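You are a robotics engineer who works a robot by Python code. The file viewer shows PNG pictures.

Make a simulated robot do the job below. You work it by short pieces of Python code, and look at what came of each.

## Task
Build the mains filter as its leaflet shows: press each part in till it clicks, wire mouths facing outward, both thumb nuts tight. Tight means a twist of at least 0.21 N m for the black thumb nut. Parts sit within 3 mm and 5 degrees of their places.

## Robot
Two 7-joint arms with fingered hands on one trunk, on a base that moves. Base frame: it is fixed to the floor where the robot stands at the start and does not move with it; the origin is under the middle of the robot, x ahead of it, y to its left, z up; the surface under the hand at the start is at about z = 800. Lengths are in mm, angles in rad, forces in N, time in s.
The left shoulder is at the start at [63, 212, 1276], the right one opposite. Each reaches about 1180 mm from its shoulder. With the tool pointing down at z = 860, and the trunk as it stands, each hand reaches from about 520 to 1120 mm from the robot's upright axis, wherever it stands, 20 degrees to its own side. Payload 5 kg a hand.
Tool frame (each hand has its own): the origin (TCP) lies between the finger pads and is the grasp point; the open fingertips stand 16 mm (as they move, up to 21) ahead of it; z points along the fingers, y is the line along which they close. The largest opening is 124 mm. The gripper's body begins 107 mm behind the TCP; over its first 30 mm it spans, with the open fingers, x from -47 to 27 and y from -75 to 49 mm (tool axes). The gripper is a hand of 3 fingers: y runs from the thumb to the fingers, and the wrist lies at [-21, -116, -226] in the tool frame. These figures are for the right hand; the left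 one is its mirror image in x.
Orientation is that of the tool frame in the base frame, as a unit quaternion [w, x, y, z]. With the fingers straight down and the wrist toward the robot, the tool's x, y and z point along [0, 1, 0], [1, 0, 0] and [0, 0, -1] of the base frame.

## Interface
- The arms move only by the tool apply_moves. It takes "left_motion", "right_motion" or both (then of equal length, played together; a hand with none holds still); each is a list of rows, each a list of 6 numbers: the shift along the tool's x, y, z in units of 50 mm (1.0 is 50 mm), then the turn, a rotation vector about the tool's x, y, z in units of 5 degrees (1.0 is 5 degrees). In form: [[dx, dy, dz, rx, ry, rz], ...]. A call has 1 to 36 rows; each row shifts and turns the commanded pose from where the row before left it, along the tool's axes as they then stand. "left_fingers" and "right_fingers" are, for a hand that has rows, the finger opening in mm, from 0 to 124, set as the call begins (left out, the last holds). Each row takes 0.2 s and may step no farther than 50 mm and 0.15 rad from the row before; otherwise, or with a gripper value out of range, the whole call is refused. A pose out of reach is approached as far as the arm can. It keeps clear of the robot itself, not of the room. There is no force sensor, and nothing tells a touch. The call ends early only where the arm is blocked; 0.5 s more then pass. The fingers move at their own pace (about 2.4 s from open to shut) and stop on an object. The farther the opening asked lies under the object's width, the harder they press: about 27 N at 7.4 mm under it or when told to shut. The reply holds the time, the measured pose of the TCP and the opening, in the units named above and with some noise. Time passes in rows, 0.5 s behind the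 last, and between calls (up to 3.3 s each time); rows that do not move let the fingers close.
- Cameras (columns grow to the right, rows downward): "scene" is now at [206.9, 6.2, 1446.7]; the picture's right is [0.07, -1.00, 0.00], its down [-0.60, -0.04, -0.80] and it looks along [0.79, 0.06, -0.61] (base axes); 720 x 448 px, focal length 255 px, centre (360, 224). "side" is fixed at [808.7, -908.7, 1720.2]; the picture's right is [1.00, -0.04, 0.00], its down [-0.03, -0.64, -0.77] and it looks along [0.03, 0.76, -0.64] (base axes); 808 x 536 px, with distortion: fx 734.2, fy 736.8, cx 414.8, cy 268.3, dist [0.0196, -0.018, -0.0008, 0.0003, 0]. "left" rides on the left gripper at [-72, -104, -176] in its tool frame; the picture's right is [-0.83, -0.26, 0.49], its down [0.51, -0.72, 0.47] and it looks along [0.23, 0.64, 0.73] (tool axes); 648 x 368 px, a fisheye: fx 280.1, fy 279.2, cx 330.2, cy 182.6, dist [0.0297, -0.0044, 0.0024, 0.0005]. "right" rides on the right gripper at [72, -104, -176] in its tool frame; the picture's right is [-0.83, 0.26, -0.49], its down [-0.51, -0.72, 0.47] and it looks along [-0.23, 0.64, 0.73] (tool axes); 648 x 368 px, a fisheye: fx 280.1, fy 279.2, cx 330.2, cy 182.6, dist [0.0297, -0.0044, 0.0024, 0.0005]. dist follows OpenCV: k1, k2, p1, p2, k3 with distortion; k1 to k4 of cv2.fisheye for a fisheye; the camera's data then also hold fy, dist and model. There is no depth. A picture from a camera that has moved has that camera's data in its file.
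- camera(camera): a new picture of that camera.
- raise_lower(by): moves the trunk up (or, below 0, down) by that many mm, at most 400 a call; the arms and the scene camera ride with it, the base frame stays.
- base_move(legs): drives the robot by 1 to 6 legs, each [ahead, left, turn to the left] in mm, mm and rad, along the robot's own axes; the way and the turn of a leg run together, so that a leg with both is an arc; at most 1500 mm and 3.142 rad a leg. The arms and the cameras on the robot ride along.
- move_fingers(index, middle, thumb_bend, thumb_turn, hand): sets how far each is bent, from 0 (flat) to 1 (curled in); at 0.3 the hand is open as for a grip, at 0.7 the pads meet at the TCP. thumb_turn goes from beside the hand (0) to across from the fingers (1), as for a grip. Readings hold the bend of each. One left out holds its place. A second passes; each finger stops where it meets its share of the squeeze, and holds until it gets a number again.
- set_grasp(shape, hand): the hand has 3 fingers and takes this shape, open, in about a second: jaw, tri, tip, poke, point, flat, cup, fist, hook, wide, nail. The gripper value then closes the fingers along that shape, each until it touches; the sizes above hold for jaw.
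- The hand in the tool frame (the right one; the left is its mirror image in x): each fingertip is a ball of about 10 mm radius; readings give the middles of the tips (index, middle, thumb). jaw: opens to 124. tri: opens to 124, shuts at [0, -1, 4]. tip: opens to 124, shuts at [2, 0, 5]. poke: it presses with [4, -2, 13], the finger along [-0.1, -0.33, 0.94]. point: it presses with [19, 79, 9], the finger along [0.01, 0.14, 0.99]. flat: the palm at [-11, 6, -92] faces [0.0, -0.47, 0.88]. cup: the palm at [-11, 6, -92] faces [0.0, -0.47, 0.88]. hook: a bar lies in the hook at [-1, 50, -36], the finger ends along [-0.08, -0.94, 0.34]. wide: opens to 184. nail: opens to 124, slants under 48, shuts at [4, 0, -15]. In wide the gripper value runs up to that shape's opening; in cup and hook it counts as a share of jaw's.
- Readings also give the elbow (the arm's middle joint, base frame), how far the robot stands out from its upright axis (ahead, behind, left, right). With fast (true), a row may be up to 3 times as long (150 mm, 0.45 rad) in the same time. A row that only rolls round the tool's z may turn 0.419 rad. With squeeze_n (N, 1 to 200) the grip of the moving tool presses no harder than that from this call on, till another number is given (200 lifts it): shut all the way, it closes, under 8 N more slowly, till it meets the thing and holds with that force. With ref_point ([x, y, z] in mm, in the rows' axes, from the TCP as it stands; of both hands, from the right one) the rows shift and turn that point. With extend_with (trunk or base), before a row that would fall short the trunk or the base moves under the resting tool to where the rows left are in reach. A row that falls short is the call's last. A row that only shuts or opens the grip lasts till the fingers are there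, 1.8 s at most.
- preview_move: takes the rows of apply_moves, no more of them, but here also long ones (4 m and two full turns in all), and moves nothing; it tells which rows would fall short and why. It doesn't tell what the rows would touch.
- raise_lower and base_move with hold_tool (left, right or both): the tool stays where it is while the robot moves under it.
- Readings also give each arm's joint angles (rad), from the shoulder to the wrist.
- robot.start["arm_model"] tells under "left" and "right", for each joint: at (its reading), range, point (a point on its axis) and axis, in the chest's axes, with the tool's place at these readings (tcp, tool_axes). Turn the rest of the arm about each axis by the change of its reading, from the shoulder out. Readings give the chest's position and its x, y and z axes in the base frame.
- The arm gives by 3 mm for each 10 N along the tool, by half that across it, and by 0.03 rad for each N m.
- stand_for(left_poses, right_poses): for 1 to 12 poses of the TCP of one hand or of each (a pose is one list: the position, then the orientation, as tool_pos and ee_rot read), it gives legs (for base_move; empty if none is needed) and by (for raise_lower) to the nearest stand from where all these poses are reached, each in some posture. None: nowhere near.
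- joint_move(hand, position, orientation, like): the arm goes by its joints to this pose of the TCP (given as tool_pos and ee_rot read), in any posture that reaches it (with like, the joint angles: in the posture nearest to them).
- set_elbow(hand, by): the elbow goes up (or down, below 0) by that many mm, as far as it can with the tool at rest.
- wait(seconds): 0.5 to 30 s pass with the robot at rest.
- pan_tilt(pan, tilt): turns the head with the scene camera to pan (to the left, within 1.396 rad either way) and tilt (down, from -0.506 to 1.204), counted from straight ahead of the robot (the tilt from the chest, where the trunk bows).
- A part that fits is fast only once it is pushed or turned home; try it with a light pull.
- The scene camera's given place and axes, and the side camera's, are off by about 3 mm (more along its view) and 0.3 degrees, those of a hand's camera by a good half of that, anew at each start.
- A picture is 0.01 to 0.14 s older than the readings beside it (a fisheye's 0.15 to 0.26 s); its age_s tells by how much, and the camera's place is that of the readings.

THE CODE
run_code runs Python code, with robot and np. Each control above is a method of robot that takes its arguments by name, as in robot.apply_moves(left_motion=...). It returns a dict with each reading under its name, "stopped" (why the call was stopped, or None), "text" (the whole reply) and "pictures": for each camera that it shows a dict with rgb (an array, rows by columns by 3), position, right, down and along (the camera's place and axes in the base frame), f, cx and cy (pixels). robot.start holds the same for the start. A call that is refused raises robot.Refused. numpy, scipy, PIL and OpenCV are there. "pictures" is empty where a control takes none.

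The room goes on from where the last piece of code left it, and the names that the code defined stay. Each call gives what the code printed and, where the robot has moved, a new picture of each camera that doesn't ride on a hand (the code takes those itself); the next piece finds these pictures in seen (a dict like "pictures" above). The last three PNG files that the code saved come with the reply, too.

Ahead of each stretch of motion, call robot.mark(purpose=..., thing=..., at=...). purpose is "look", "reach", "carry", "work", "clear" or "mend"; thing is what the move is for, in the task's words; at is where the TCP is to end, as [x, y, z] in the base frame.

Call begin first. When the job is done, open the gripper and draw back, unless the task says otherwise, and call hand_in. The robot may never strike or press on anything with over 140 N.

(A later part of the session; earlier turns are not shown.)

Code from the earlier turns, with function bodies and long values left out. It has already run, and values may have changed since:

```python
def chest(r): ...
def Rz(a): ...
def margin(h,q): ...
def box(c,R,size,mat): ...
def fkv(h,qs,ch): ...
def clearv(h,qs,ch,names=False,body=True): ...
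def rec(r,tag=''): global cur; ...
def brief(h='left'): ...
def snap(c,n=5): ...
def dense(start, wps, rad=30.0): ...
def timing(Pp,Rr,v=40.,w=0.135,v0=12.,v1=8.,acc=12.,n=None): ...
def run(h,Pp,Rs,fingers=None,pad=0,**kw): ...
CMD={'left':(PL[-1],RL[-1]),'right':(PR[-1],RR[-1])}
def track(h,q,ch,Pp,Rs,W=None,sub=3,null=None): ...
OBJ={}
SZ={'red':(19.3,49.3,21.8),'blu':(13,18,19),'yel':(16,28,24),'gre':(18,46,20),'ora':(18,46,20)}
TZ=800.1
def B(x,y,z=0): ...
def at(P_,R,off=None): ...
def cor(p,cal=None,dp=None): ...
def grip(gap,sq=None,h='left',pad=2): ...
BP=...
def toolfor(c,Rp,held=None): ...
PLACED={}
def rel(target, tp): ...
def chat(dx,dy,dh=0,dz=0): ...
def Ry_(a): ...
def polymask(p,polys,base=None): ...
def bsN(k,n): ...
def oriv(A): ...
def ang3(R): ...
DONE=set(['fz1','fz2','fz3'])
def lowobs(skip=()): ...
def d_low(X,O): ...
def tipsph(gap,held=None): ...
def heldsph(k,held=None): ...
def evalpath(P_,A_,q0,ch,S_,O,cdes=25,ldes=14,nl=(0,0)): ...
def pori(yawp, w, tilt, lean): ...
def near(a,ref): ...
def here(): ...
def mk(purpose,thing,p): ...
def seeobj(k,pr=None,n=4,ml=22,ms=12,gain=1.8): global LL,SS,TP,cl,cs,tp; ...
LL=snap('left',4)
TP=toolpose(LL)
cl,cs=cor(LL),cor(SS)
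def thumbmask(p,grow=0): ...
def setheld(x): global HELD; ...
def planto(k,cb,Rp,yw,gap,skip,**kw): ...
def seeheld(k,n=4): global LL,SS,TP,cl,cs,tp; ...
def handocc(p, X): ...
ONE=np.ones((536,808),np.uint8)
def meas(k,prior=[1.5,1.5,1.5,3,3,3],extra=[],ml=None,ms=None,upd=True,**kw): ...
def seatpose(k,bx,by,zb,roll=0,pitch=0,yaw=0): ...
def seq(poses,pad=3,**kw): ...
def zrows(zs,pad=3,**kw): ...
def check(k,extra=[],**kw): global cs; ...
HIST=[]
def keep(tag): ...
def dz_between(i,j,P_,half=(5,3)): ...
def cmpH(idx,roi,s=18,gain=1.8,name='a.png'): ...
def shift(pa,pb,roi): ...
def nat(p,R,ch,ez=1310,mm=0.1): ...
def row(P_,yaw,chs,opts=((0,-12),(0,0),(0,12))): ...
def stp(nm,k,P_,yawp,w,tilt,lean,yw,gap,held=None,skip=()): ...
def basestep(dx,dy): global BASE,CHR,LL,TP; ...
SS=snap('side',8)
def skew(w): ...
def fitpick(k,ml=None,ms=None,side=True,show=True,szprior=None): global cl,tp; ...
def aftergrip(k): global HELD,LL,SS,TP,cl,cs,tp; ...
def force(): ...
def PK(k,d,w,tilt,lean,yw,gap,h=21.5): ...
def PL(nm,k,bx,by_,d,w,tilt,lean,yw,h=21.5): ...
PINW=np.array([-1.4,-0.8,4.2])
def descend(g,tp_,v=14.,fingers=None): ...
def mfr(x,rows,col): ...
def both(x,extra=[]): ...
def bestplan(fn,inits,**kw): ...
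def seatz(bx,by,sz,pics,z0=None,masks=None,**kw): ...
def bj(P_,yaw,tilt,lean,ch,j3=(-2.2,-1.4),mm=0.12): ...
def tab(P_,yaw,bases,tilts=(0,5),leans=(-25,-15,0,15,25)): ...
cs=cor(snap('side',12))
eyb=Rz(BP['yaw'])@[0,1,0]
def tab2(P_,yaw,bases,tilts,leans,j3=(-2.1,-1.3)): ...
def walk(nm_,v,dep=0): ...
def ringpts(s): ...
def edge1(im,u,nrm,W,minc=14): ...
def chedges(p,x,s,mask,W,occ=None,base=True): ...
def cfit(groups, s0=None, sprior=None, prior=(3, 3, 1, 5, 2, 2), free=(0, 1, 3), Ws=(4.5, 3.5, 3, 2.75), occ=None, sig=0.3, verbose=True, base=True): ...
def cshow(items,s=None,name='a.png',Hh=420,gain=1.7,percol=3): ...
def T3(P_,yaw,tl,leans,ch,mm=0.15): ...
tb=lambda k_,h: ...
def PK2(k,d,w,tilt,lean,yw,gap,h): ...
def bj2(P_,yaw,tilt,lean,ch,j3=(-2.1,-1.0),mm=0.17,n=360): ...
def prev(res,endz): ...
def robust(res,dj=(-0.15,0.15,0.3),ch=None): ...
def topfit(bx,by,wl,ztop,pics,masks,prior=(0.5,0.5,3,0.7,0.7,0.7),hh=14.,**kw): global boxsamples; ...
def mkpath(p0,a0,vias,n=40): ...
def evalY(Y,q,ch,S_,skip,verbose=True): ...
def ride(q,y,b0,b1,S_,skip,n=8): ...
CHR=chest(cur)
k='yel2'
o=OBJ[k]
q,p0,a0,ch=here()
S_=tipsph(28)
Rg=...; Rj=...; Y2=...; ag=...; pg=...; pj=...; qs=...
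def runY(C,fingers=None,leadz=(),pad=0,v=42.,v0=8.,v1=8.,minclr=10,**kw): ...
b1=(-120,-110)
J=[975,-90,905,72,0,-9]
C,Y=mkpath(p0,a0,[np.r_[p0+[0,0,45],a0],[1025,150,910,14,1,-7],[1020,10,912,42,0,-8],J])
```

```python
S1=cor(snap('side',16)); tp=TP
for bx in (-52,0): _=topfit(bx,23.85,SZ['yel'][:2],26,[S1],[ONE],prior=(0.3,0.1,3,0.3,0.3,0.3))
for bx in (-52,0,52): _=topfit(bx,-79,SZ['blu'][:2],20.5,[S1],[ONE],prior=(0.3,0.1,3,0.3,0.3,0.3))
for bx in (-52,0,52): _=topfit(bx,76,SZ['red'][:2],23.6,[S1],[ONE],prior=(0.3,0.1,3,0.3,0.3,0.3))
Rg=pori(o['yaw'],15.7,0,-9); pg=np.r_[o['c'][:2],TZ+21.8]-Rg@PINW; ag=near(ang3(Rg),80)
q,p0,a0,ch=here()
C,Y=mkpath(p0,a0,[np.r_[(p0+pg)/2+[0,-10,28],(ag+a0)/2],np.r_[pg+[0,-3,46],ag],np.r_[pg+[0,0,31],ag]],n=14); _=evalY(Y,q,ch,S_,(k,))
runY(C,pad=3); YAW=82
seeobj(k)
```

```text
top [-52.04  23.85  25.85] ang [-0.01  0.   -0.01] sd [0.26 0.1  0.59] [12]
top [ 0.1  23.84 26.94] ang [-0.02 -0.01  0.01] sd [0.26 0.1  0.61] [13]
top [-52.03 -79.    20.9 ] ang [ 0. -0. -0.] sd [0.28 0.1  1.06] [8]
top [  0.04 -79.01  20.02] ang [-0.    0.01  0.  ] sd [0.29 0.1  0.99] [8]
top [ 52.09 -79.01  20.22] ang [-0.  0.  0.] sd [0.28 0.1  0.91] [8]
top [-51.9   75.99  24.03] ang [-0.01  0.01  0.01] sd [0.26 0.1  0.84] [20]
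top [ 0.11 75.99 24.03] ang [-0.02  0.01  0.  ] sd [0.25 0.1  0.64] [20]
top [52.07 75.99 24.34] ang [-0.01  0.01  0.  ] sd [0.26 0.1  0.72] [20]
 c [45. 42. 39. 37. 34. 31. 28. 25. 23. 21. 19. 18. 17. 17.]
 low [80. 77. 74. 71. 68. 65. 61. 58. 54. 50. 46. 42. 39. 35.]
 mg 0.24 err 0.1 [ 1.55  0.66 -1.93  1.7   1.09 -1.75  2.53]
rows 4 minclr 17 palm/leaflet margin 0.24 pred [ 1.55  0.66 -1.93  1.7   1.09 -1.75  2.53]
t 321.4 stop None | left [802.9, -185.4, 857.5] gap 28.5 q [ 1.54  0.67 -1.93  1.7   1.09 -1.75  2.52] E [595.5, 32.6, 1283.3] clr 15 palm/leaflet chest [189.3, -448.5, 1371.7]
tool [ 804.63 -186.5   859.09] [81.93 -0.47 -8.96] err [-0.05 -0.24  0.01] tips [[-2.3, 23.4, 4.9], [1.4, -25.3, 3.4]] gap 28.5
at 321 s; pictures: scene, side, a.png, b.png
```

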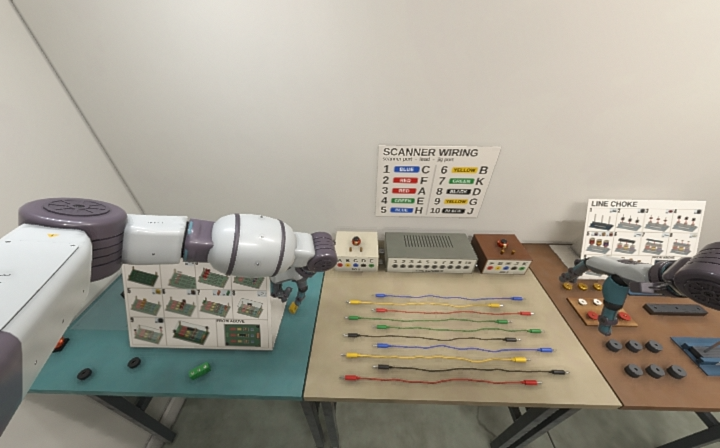

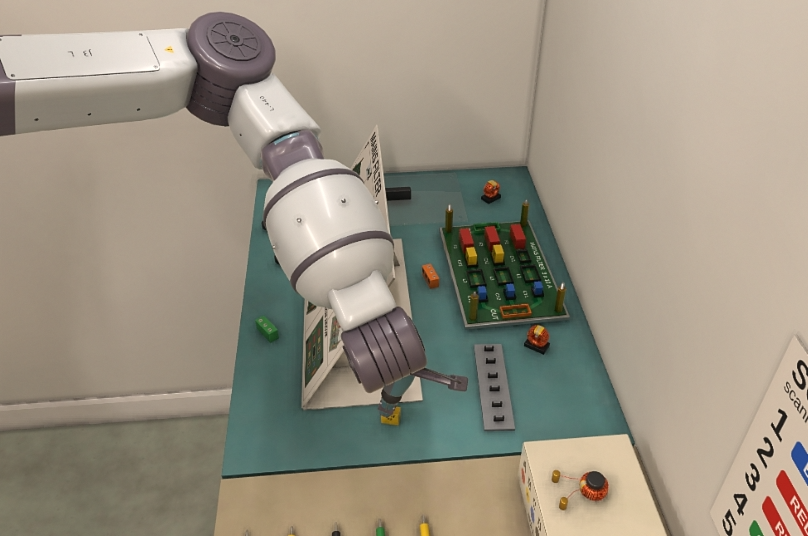

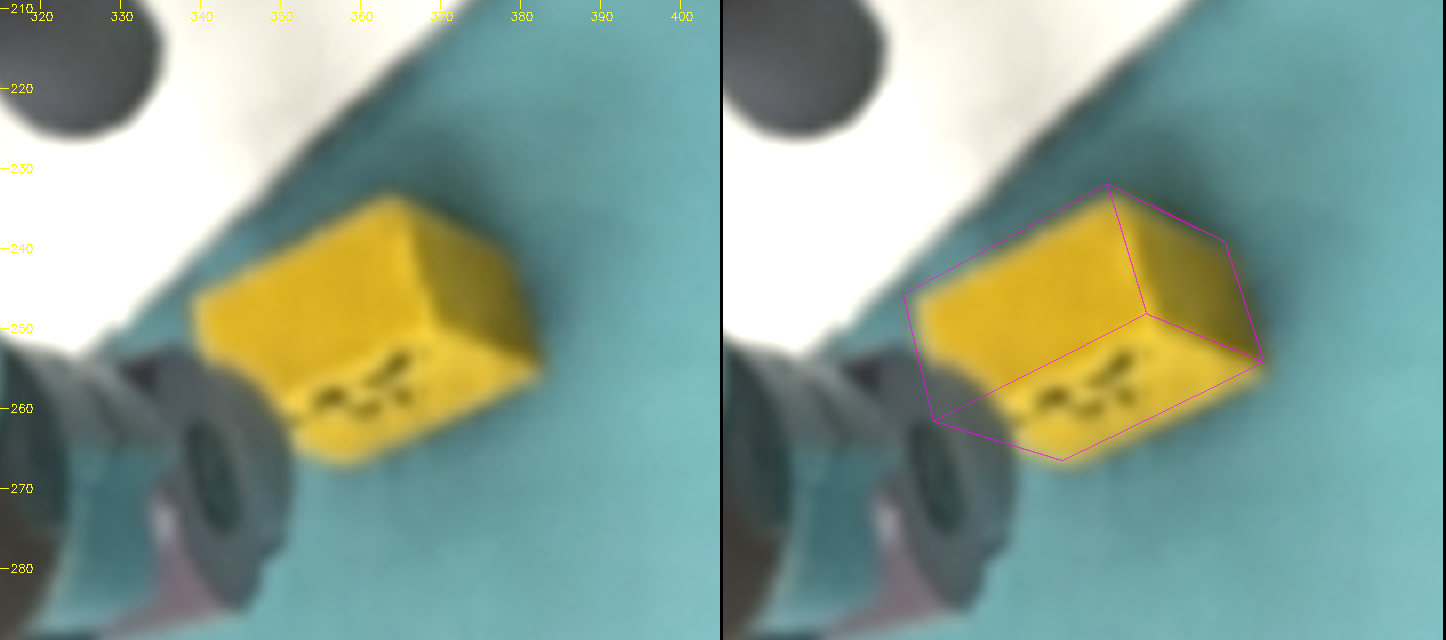

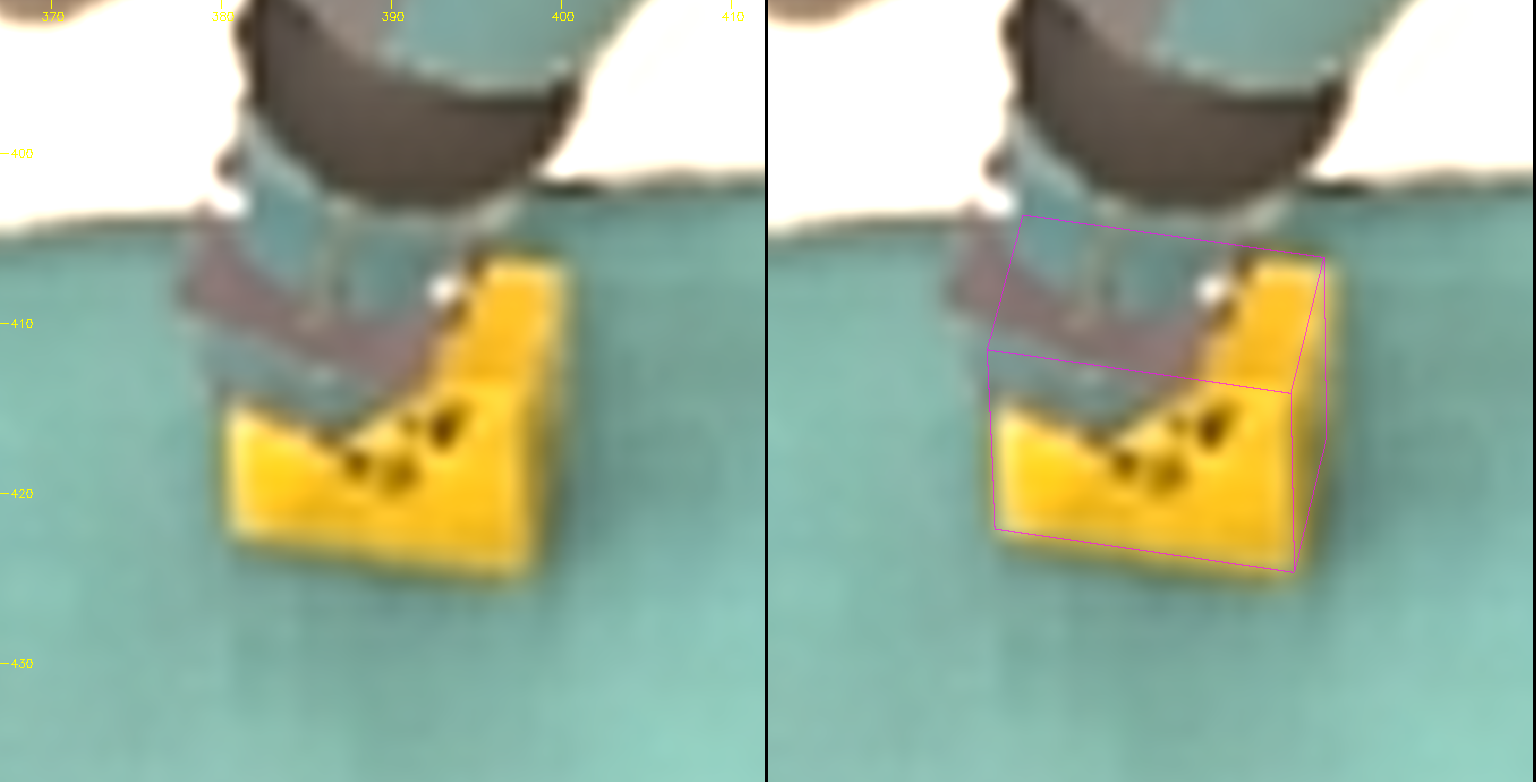

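```python
ms=polymask(SS,[[(370,390),(400,390),(397,404),(394,413),(387,418),(380,416),(370,412)]])
fitpick(k,ms=ms,show=False); o=OBJ[k]
g=at(np.r_[o['c'][:2],TZ+21.8],pori(o['yaw'],15.7,-0.5,-9),PINW)
mk('reach','yellow capacitor',g[0])
descend(g,tp); grip(0,sq=15,pad=1); brief()
aftergrip(k); x=meas(k)
```

```text
side [ 805.28 -187.26  814.75   77.41] [0.45 0.38 1.67] hand [ 805.58 -188.18  813.75   76.74] [0.36 0.48 0.82 0.59] n 83 [15.7 28.  25.7]
tool corr [-0.3   0.93  1.  ] yaw 76.81462630126043
t 324.3 stop None | left [803.9, -186.0, 826.8] gap 15.4 q [ 1.5   0.64 -1.94  1.66  1.05 -1.73  2.53] E [593.8, 24.1, 1262.6] clr 20 bulge/leaflet chest [189.4, -448.6, 1371.7]
tool [ 804.94 -187.48  828.92] [81.41 -1.17 -8.98] vs goal [ 0.27 -1.03  0.84] tips [[-2.9, 15.3, 5.1], [-0.1, -16.2, 2.7]] 15.4
efit [ 805.43 -186.8   815.64   75.55    0.5     2.07   15.7    28.     25.7 ] 
   d [ 0.15  0.46  0.89 -1.27  0.5   2.07  0.    0.    0.  ] sd [0.41 0.79 1.09 1.25 1.25 1.02] n [61, 1] mad [0.17, 0.35]
held [-2.45  0.48 13.07] board [-246.85 -321.22    0.14] [70.34  0.5   2.07]
at 324 s; pictures: scene, side, a.png
```

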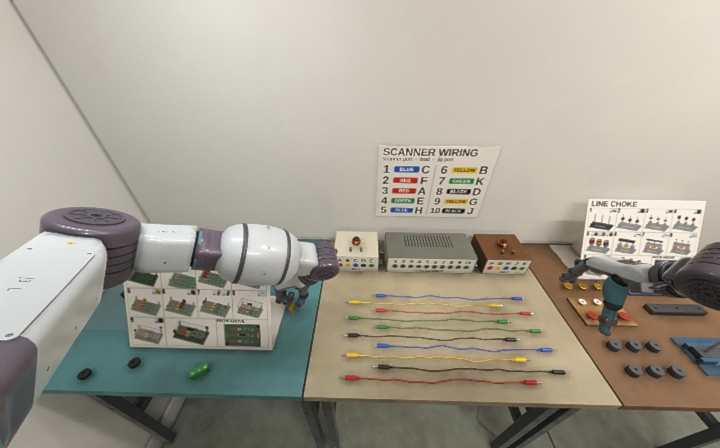

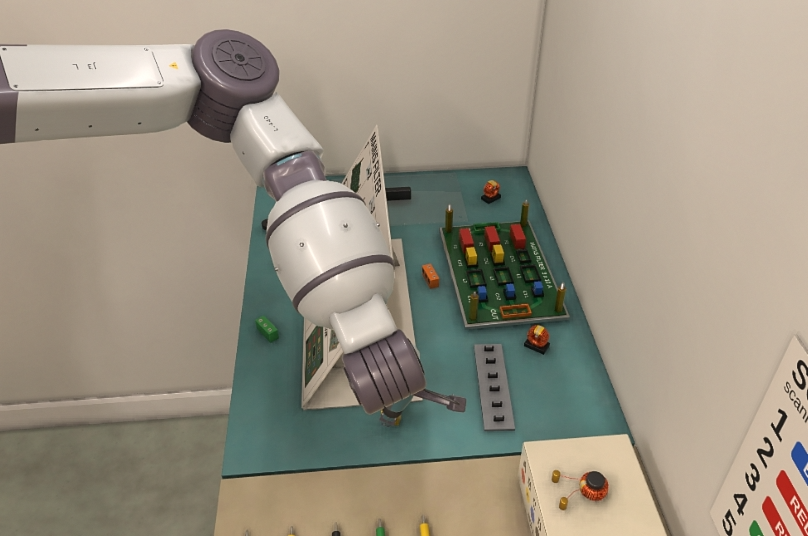

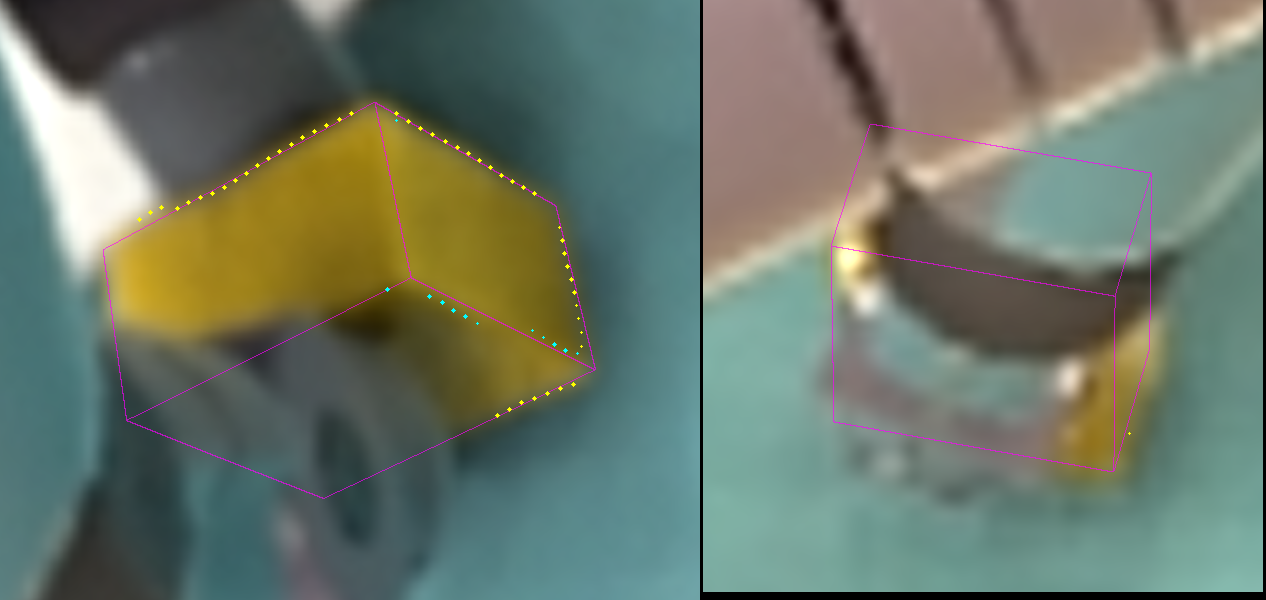

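```python
q,p0,a0,ch=here(); S_=tipsph(14,heldsph(k)); b1=(118.5,108.5)
Rp=Rz(BP['yaw'])@Ry_(1.5); cb=B(52,23.9,0)+Rp@[0,0,12.85]; p1,R1=toolfor(cb,Rp); a1=near(ang3(R1),10); print(p1,a1)
J=[872,-205,915,62,0,-9]
C,Y=mkpath(p0,a0,[np.r_[p0+[0,-2,35],a0],[830,-200,895,76,0,-9],J],n=16); qs,c,cl_=evalY(Y,q,ch,S_,(k,))
pj,Rj=ride(qs[-1],Y[-1],(0,0),b1,S_,(k,))
C2,Y2=mkpath(pj,near(ang3(Rj),60),[[1020,0,918,42,0,-9],[1060,140,915,16,0,-9],np.r_[p1+[0,0,62],a1],np.r_[p1+[0,0,35],a1],np.r_[p1+[0,0,14],a1]],n=24)
_=evalY(Y2,qs[-1],chat(*b1),S_,(k,))
```

```text
[1071.13  184.37  841.61] [11.08 -1.69 -8.43]
 c [20. 23. 26. 25. 25. 26. 27. 28. 29. 32. 34. 37. 40. 43. 47. 51.]
 low [-9. -2.  5. 12. 19. 25. 32. 38. 44. 50. 55. 61. 66. 71. 75. 79.]
 mg 0.25 err 0.1 [ 1.65  0.64 -1.94  1.68  1.   -1.66  2.18]
 ride [(51, 200), (52, 180), (51, 160), (56, 140), (58, 121), (61, 104), (67, 86), (74, 70)] bulge/leaflet [990.79 -96.51 914.9 ] [61.99  0.01 -9.  ]
 c [74. 75. 75. 75. 75. 68. 59. 52. 45. 40. 36. 33. 31. 29. 27. 26. 26. 25. 25. 24. 24. 24. 24. 24.]
 low [70. 52. 46. 50. 53. 52. 51. 52. 56. 57. 53. 50. 49. 47. 45. 41. 37. 32. 27. 23. 18. 13.  9.  3.]
 mg 0.35 err 1.8 [ 1.66  1.01 -2.1   1.42  0.75 -0.63  1.19]
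at 324 s; pictures: none, as the robot has not moved
```

```python
mk('carry','yellow capacitor',p1)
runY(C,v1=14); YAW=62
basestep(*b1)
q,p0,a0,ch=here()
C2,Y2=mkpath(p0,a0,[[1020,0,918,42,0,-9],[1060,140,915,16,0,-9],np.r_[p1+[0,0,62],a1],np.r_[p1+[0,0,35],a1],np.r_[p1+[0,0,14],a1]],n=24)
qs,c,cl_=evalY(Y2,q,ch,S_,(k,),verbose=False); assert c.min()>18 and cl_[:16].min()>25
runY(C2,pad=3); YAW=11
x=check(k); both(x)
```

```text
rows 6 minclr 25 bulge/leaflet margin 0.25 pred [ 1.65  0.64 -1.94  1.68  1.   -1.66  2.18]
t 326.2 stop None | left [870.9, -204.5, 913.0] gap 14.0 q [ 1.65  0.65 -1.94  1.69  1.   -1.66  2.18] E [608.5, 25.7, 1319.6] clr 50 palm/leaflet chest [189.1, -449.6, 1372.8]
None [311.7, -339.6, -0.004] [738.0, 260.0, 564.0, 770.0]
[988.97 -97.94 914.54] [62.11 -0.15 -8.93] cmd was [990.5 -96.5 915. ] [62.  0. -9.]
t 328.4 stop None | left [987.4, -96.1, 913.9] gap 14.2 q [ 1.65  0.64 -1.94  1.69  0.99 -1.66  2.19] E [724.6, 132.8, 1321.1] clr 71 bulge/leaflet chest [305.6, -341.1, 1372.9]
rows 11 minclr 24 pip/Bwall margin 0.38 pred [ 1.65  1.   -2.1   1.41  0.76 -0.63  1.18]
t 331.5 stop None | left [1071.5, 186.0, 853.6] gap 13.7 q [ 1.63  1.01 -2.09  1.41  0.76 -0.63  1.17] E [603.9, 258.1, 1326.2] clr 24 pip/Bwall chest [305.8, -340.9, 1374.8]
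dp [ 1.28  0.45  0.72 -0.04 -0.04  0.04] n 18 rms 0.39 max 1.04
tool [1071.37  185.35  854.79] [11.05 -1.5  -8.59] err [ 0.25  0.98 -0.82] [-0.02  0.18 -0.16] tips [[-2.9, 15.3, 5.1], [-1.5, -15.9, 3.0]] gap 13.7
part in board [52.63 24.88 26.02] ang [-0.02  0.14  1.7 ]
efit [1072.56  183.83  841.29    7.63   -2.62    0.39   15.7    28.     25.7 ] 
   d [ 0.28 -1.22 -0.24  2.44 -2.76 -1.31  0.    0.    0.  ] sd [0.37 0.38 0.64 0.67 0.7  0.75] n [73, 28] mad [0.1, 0.23]
board [52.79 23.65 25.79] [ 2.42 -2.62  0.39]
at 332 s; pictures: scene, side, a.png
```

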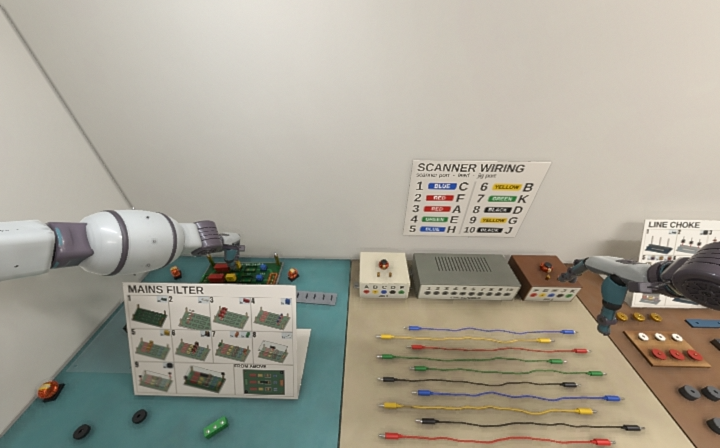

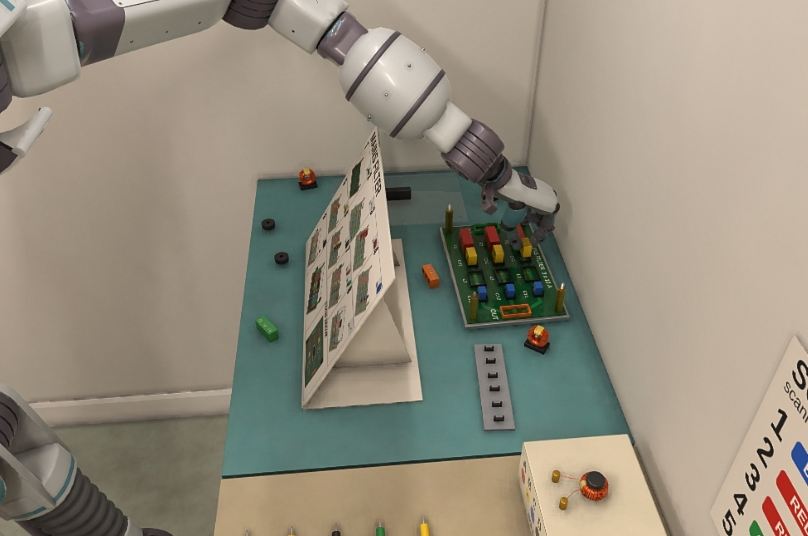

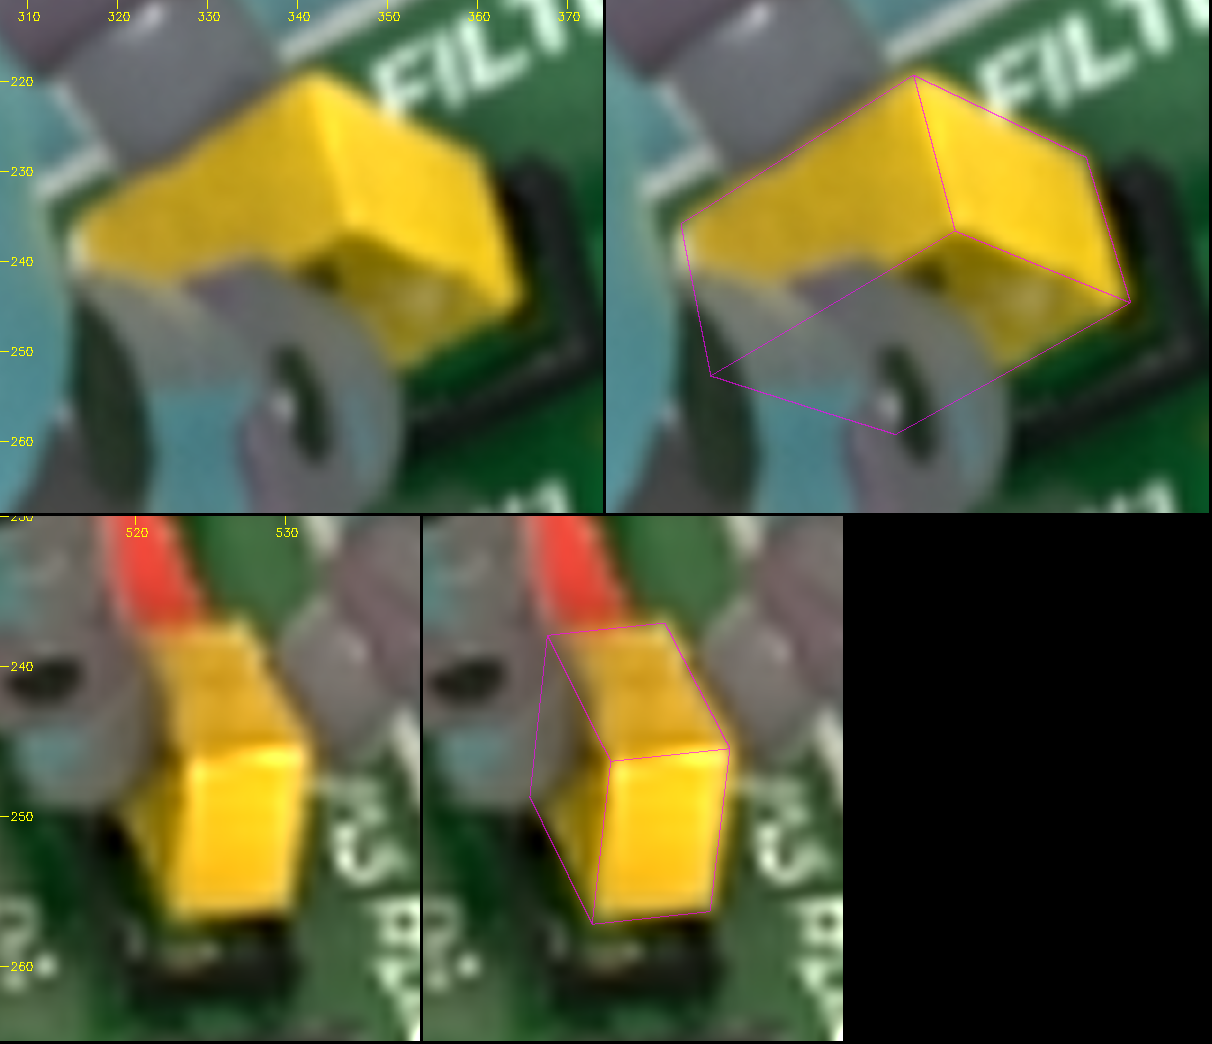

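```python
x[3]-=0.3; x[4]+=0.5; setheld(x); FREE=(tp[0]-CMD['left'][0])[2]
ps=[seatpose(k,52,23.85,z,roll=0.5,pitch=pt,yaw=yw) for z,pt,yw in ((11,-1.3,1),(8.4,-0.6,0),(6,-0.5,0),(4,-0.5,0),(2.6,-0.5,0))]
tg=[rel(t,tp) for t in ps]; qs=track('left',cur['left_joint angles'],chest(cur),np.array([t[0] for t in tg]),np.array([t[1] for t in tg])); print(clearv('left',qs,chest(cur)).round(0),ang3(ps[-1][1]))
mk('carry','yellow capacitor',seatpose(k,52,23.9,0)[0])
seq(ps); brief()
x=check(k); print('force',force()); _=topfit(52,23.9,SZ['yel'][:2],30.8,[cl,cs],[thumbmask(LL),ONE],prior=(1,1,3,2,2,2)); both(x)
```

```text
held [-3.72  0.51 13.11] board [52.79 23.65 25.79] [ 2.12 -2.12  0.39]
[24. 24. 23. 21. 20.] [  8.89  -1.49 -10.21]
t 333.2 stop None | left [1070.2, 187.0, 846.1] gap 13.7 q [ 1.64  1.   -2.12  1.41  0.72 -0.62  1.18] E [606.1, 258.9, 1324.2] clr 20 bulge/leaflet chest [307.3, -340.5, 1372.4]
dp [ 1.73 -0.18 -0.25  0.01 -0.    0.06] n 18 rms 0.40 max 1.19
tool [1070.98  185.55  846.74] [  9.13  -1.69 -10.19] err [0.44 1.26 1.42] [ 0.23 -0.01 -0.14] tips [[-2.9, 15.3, 5.1], [-0.2, -15.1, 3.7]] gap 13.7
part in board [52.38 24.23 17.7 ] ang [ 0.24 -0.51  0.31]
efit [1072.16  184.6   834.19    4.46    0.96   -0.69   15.7    28.     25.7 ] 
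   d [ 0.06  0.23  1.   -0.98  1.47 -1.    0.    0.    0.  ] sd [0.4  0.41 0.66 0.72 0.98 0.72] n [72, 28] mad [0.14, 0.29]
board [52.47 24.46 18.69] [-0.74  0.96 -0.69]
force 7.477234168265644
top [52.   23.83 31.93] ang [-0.64  0.19  0.03] sd [0.57 0.61 0.87] [41, 12]
at 333 s; pictures: scene, side, a.png
```

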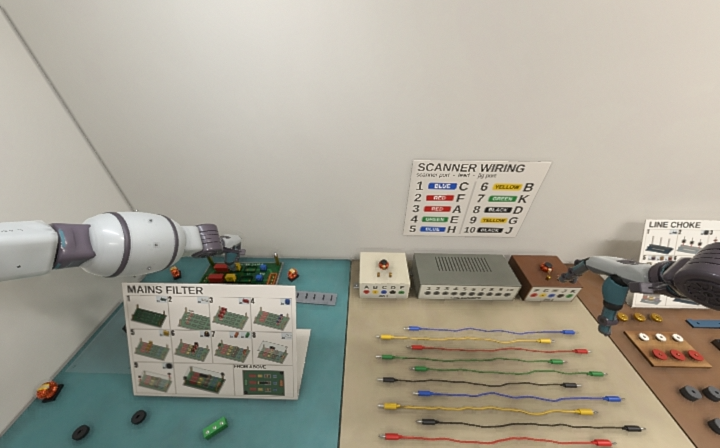

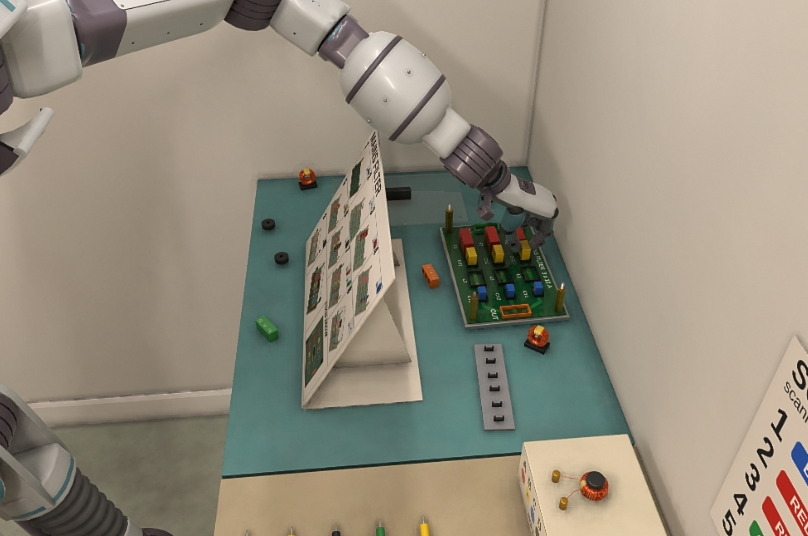

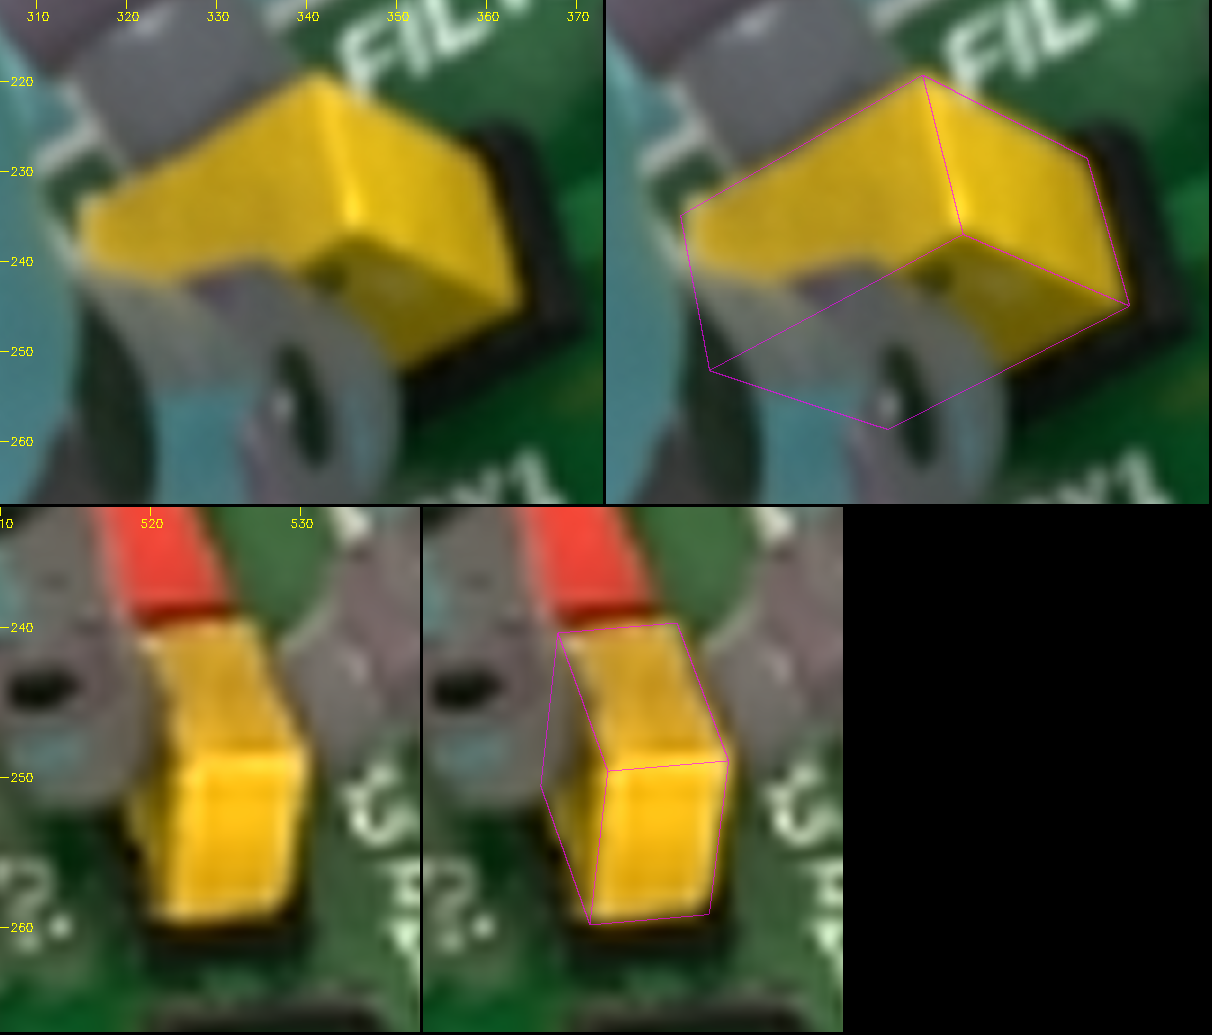

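```python
mk('work','yellow capacitor',seatpose(k,52,23.9,-1)[0])
p0,R0=CMD['left']
run('left',[p0+eyb*b+[0,0,z] for b,z in ((0,-2),(-0.1,-5),(-0.3,-8.5),(-0.5,-12),(-0.7,-14.8))],[R0]*5,pad=3); brief()
x=check(k); print('force',force()); i0=keep('yel2 pressed'); _=topfit(52,23.9,SZ['yel'][:2],26,[cl,cor(HIST[i0][1])],[thumbmask(LL),ONE]); both(x)
```

```text
t 335.0 stop None | left [1070.9, 185.8, 837.1] gap 14.5 q [ 1.62  0.99 -2.1   1.39  0.71 -0.61  1.19] E [607.9, 254.1, 1315.4] clr 14 bulge/leaflet chest [305.3, -340.4, 1372.3]
dp [ 1.39  1.24 -0.03  0.11  0.01  0.05] n 17 rms 0.40 max 1.10
tool [1071.32  185.25  838.61] [  9.24  -1.88 -10.24] err [0.72 1.65 8.09] [ 0.33 -0.2  -0.18] tips [[-2.9, 15.3, 5.1], [-0.1, -15.0, 3.2]] gap 14.5
part in board [52.74 23.91  9.56] ang [ 0.35 -0.45  0.11]
efit [1073.28  186.57  827.39    5.33    3.05   -6.33   15.7    28.     25.7 ] 
   d [ 0.8   2.49  2.32 -0.22  3.5  -6.44  0.    0.    0.  ] sd [0.48 0.52 0.8  0.84 1.15 0.75] n [56, 24] mad [0.16, 0.43]
board [53.76 26.31 11.88] [ 0.13  3.05 -6.33]
force 29.69889518216064
top [51.82 24.05 25.91] ang [-0.49  0.09  0.03] sd [0.32 0.35 0.49] [30, 10]
at 335 s; pictures: scene, side, a.png
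```

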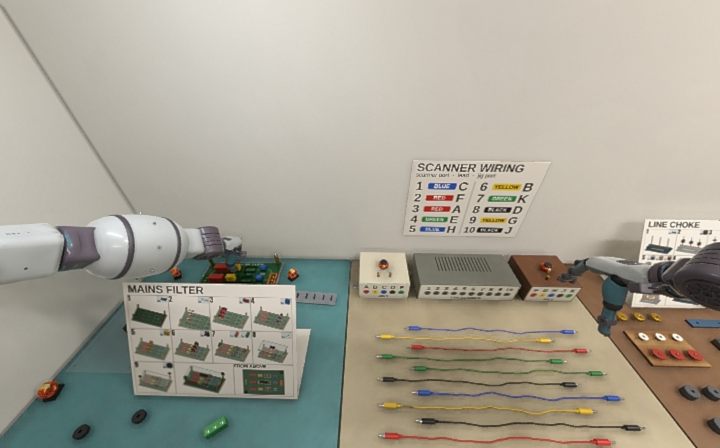

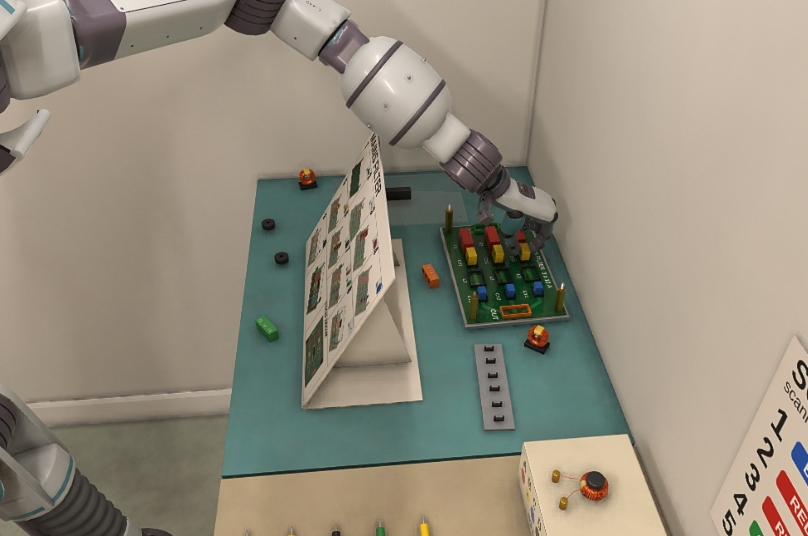

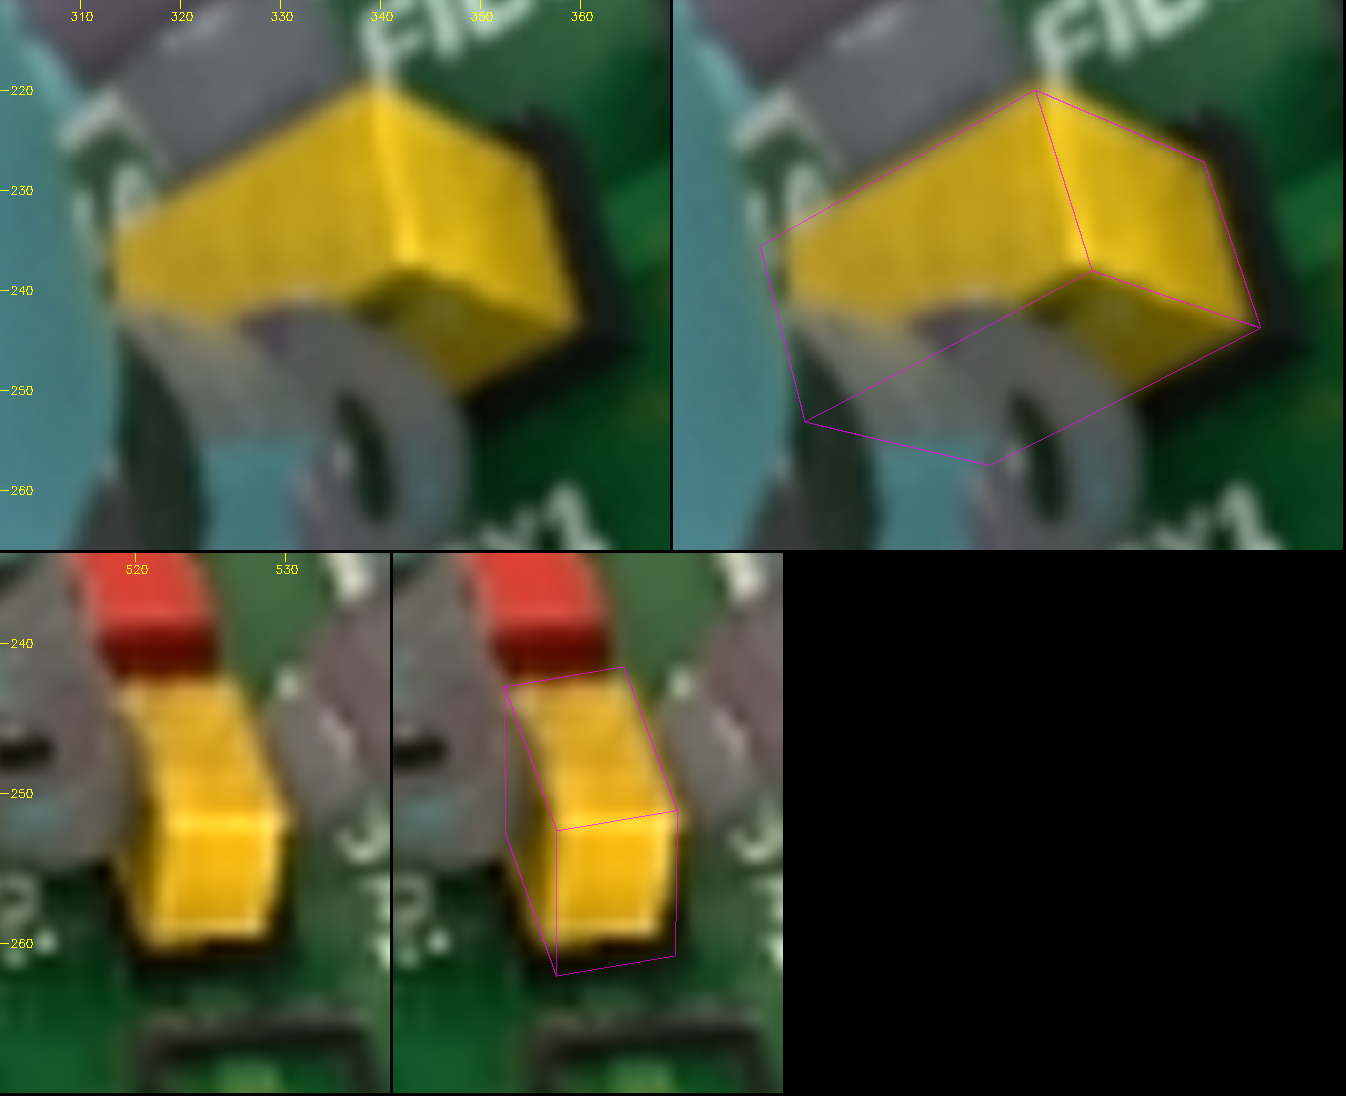

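```python
p0,R0=CMD['left']
run('left',[p0+eyb*b+[0,0,z] for b,z in ((0.1,2.5),(0.3,6),(0.5,9.5),(0.6,12),(0.6,13))],[R0]*5,pad=3); brief()
x=check(k); print('force',force()); i1=keep('yel2 pulled'); _=topfit(52,23.9,SZ['yel'][:2],26,[cl,cor(HIST[i1][1])],[thumbmask(LL),ONE])
cmpH([i0,i1],(512,236,538,264))
```

```text
t 336.7 stop None | left [1069.9, 186.8, 840.7] gap 13.3 q [ 1.63  1.   -2.1   1.4   0.72 -0.62  1.18] E [606.5, 256.7, 1319.3] clr 17 bulge/leaflet chest [307.3, -340.4, 1372.7]
dp [ 2.31  0.38  0.61  0.01 -0.01  0.07] n 18 rms 0.38 max 0.99
tool [1071.69  185.91  841.68] [  9.1   -1.63 -10.18] err [ 1.15  1.71 -1.84] [ 0.19  0.05 -0.13] tips [[-2.9, 15.3, 5.1], [-0.7, -16.2, 3.1]] gap 13.3
part in board [53.11 24.51 12.63] ang [ 0.2  -0.52  0.36]
efit [1072.81  185.78  828.5     5.59    2.69   -4.93   15.7    28.     25.7 ] 
   d [ 0.02  1.06  0.37  0.18  3.22 -5.29  0.    0.    0.  ] sd [0.44 0.48 0.74 0.83 1.15 0.75] n [57, 28] mad [0.21, 0.35]
board [53.22 25.57 13.  ] [ 0.39  2.69 -4.93]
force -3.402062002292799
top [51.89 23.94 26.45] ang [-0.28 -0.01  0.02] sd [0.31 0.35 0.5 ] [32, 12]
at 337 s; pictures: scene, side, a.png
```

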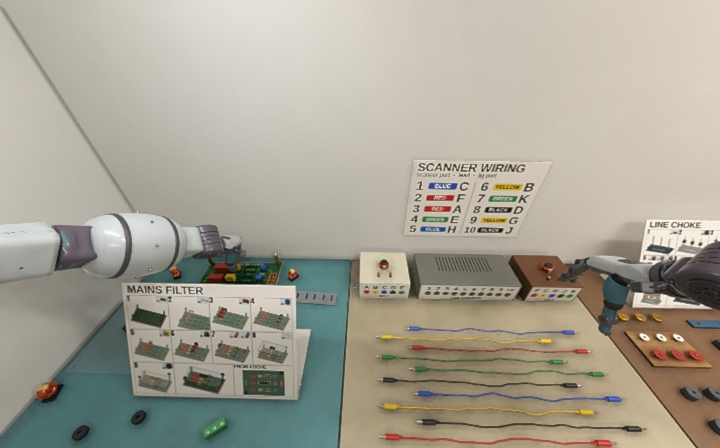

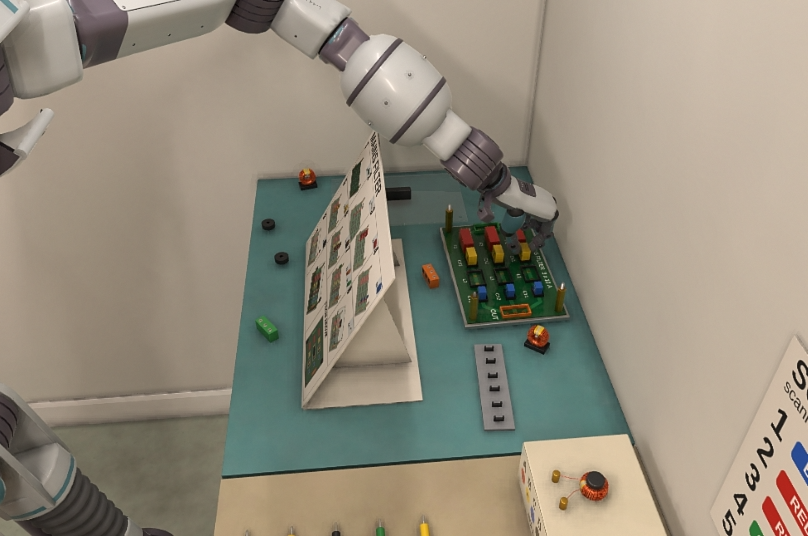

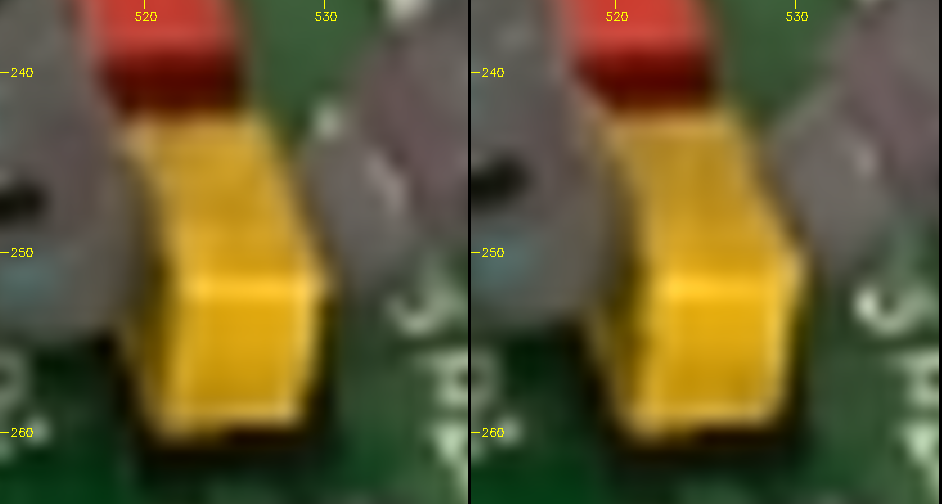

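```python
zrows([1.4]); brief()
x=check(k); print('force',force()); i2=keep('yel2 pulled2'); _=topfit(52,23.9,SZ['yel'][:2],26.3,[cl,cor(HIST[i2][1])],[thumbmask(LL),ONE])
cmpH([i0,i1,i2],(512,236,538,264))
```

```text
t 337.6 stop None | left [1069.8, 186.1, 842.4] gap 13.3 q [ 1.63  1.   -2.1   1.41  0.72 -0.62  1.17] E [611.2, 259.0, 1319.9] clr 18 bulge/leaflet chest [307.3, -340.4, 1372.8]
dp [ 2.55 -0.4   0.56  0.01 -0.02  0.01] n 18 rms 0.39 max 1.06
tool [1071.53  185.93  843.16] [  9.13  -1.63 -10.2 ] err [ 0.98  1.74 -1.76] [ 0.22  0.05 -0.15] tips [[-2.9, 15.3, 5.1], [-0.7, -16.2, 3.1]] gap 13.3
part in board [52.95 24.56 14.11] ang [ 0.24 -0.5   0.37]
efit [1072.3   185.02  830.13    5.71    2.57   -2.6    15.7    28.     25.7 ] 
   d [-0.33  0.27  0.52  0.27  3.07 -2.97  0.    0.    0.  ] sd [0.42 0.44 0.71 0.79 1.02 0.71] n [60, 28] mad [0.16, 0.32]
board [52.64 24.86 14.63] [ 0.51  2.57 -2.6 ]
force -3.126394504895037
top [51.91 23.8  27.72] ang [-0.09  0.03  0.02] sd [0.32 0.36 0.51] [32, 11]
at 338 s; pictures: scene, side, a.png
```

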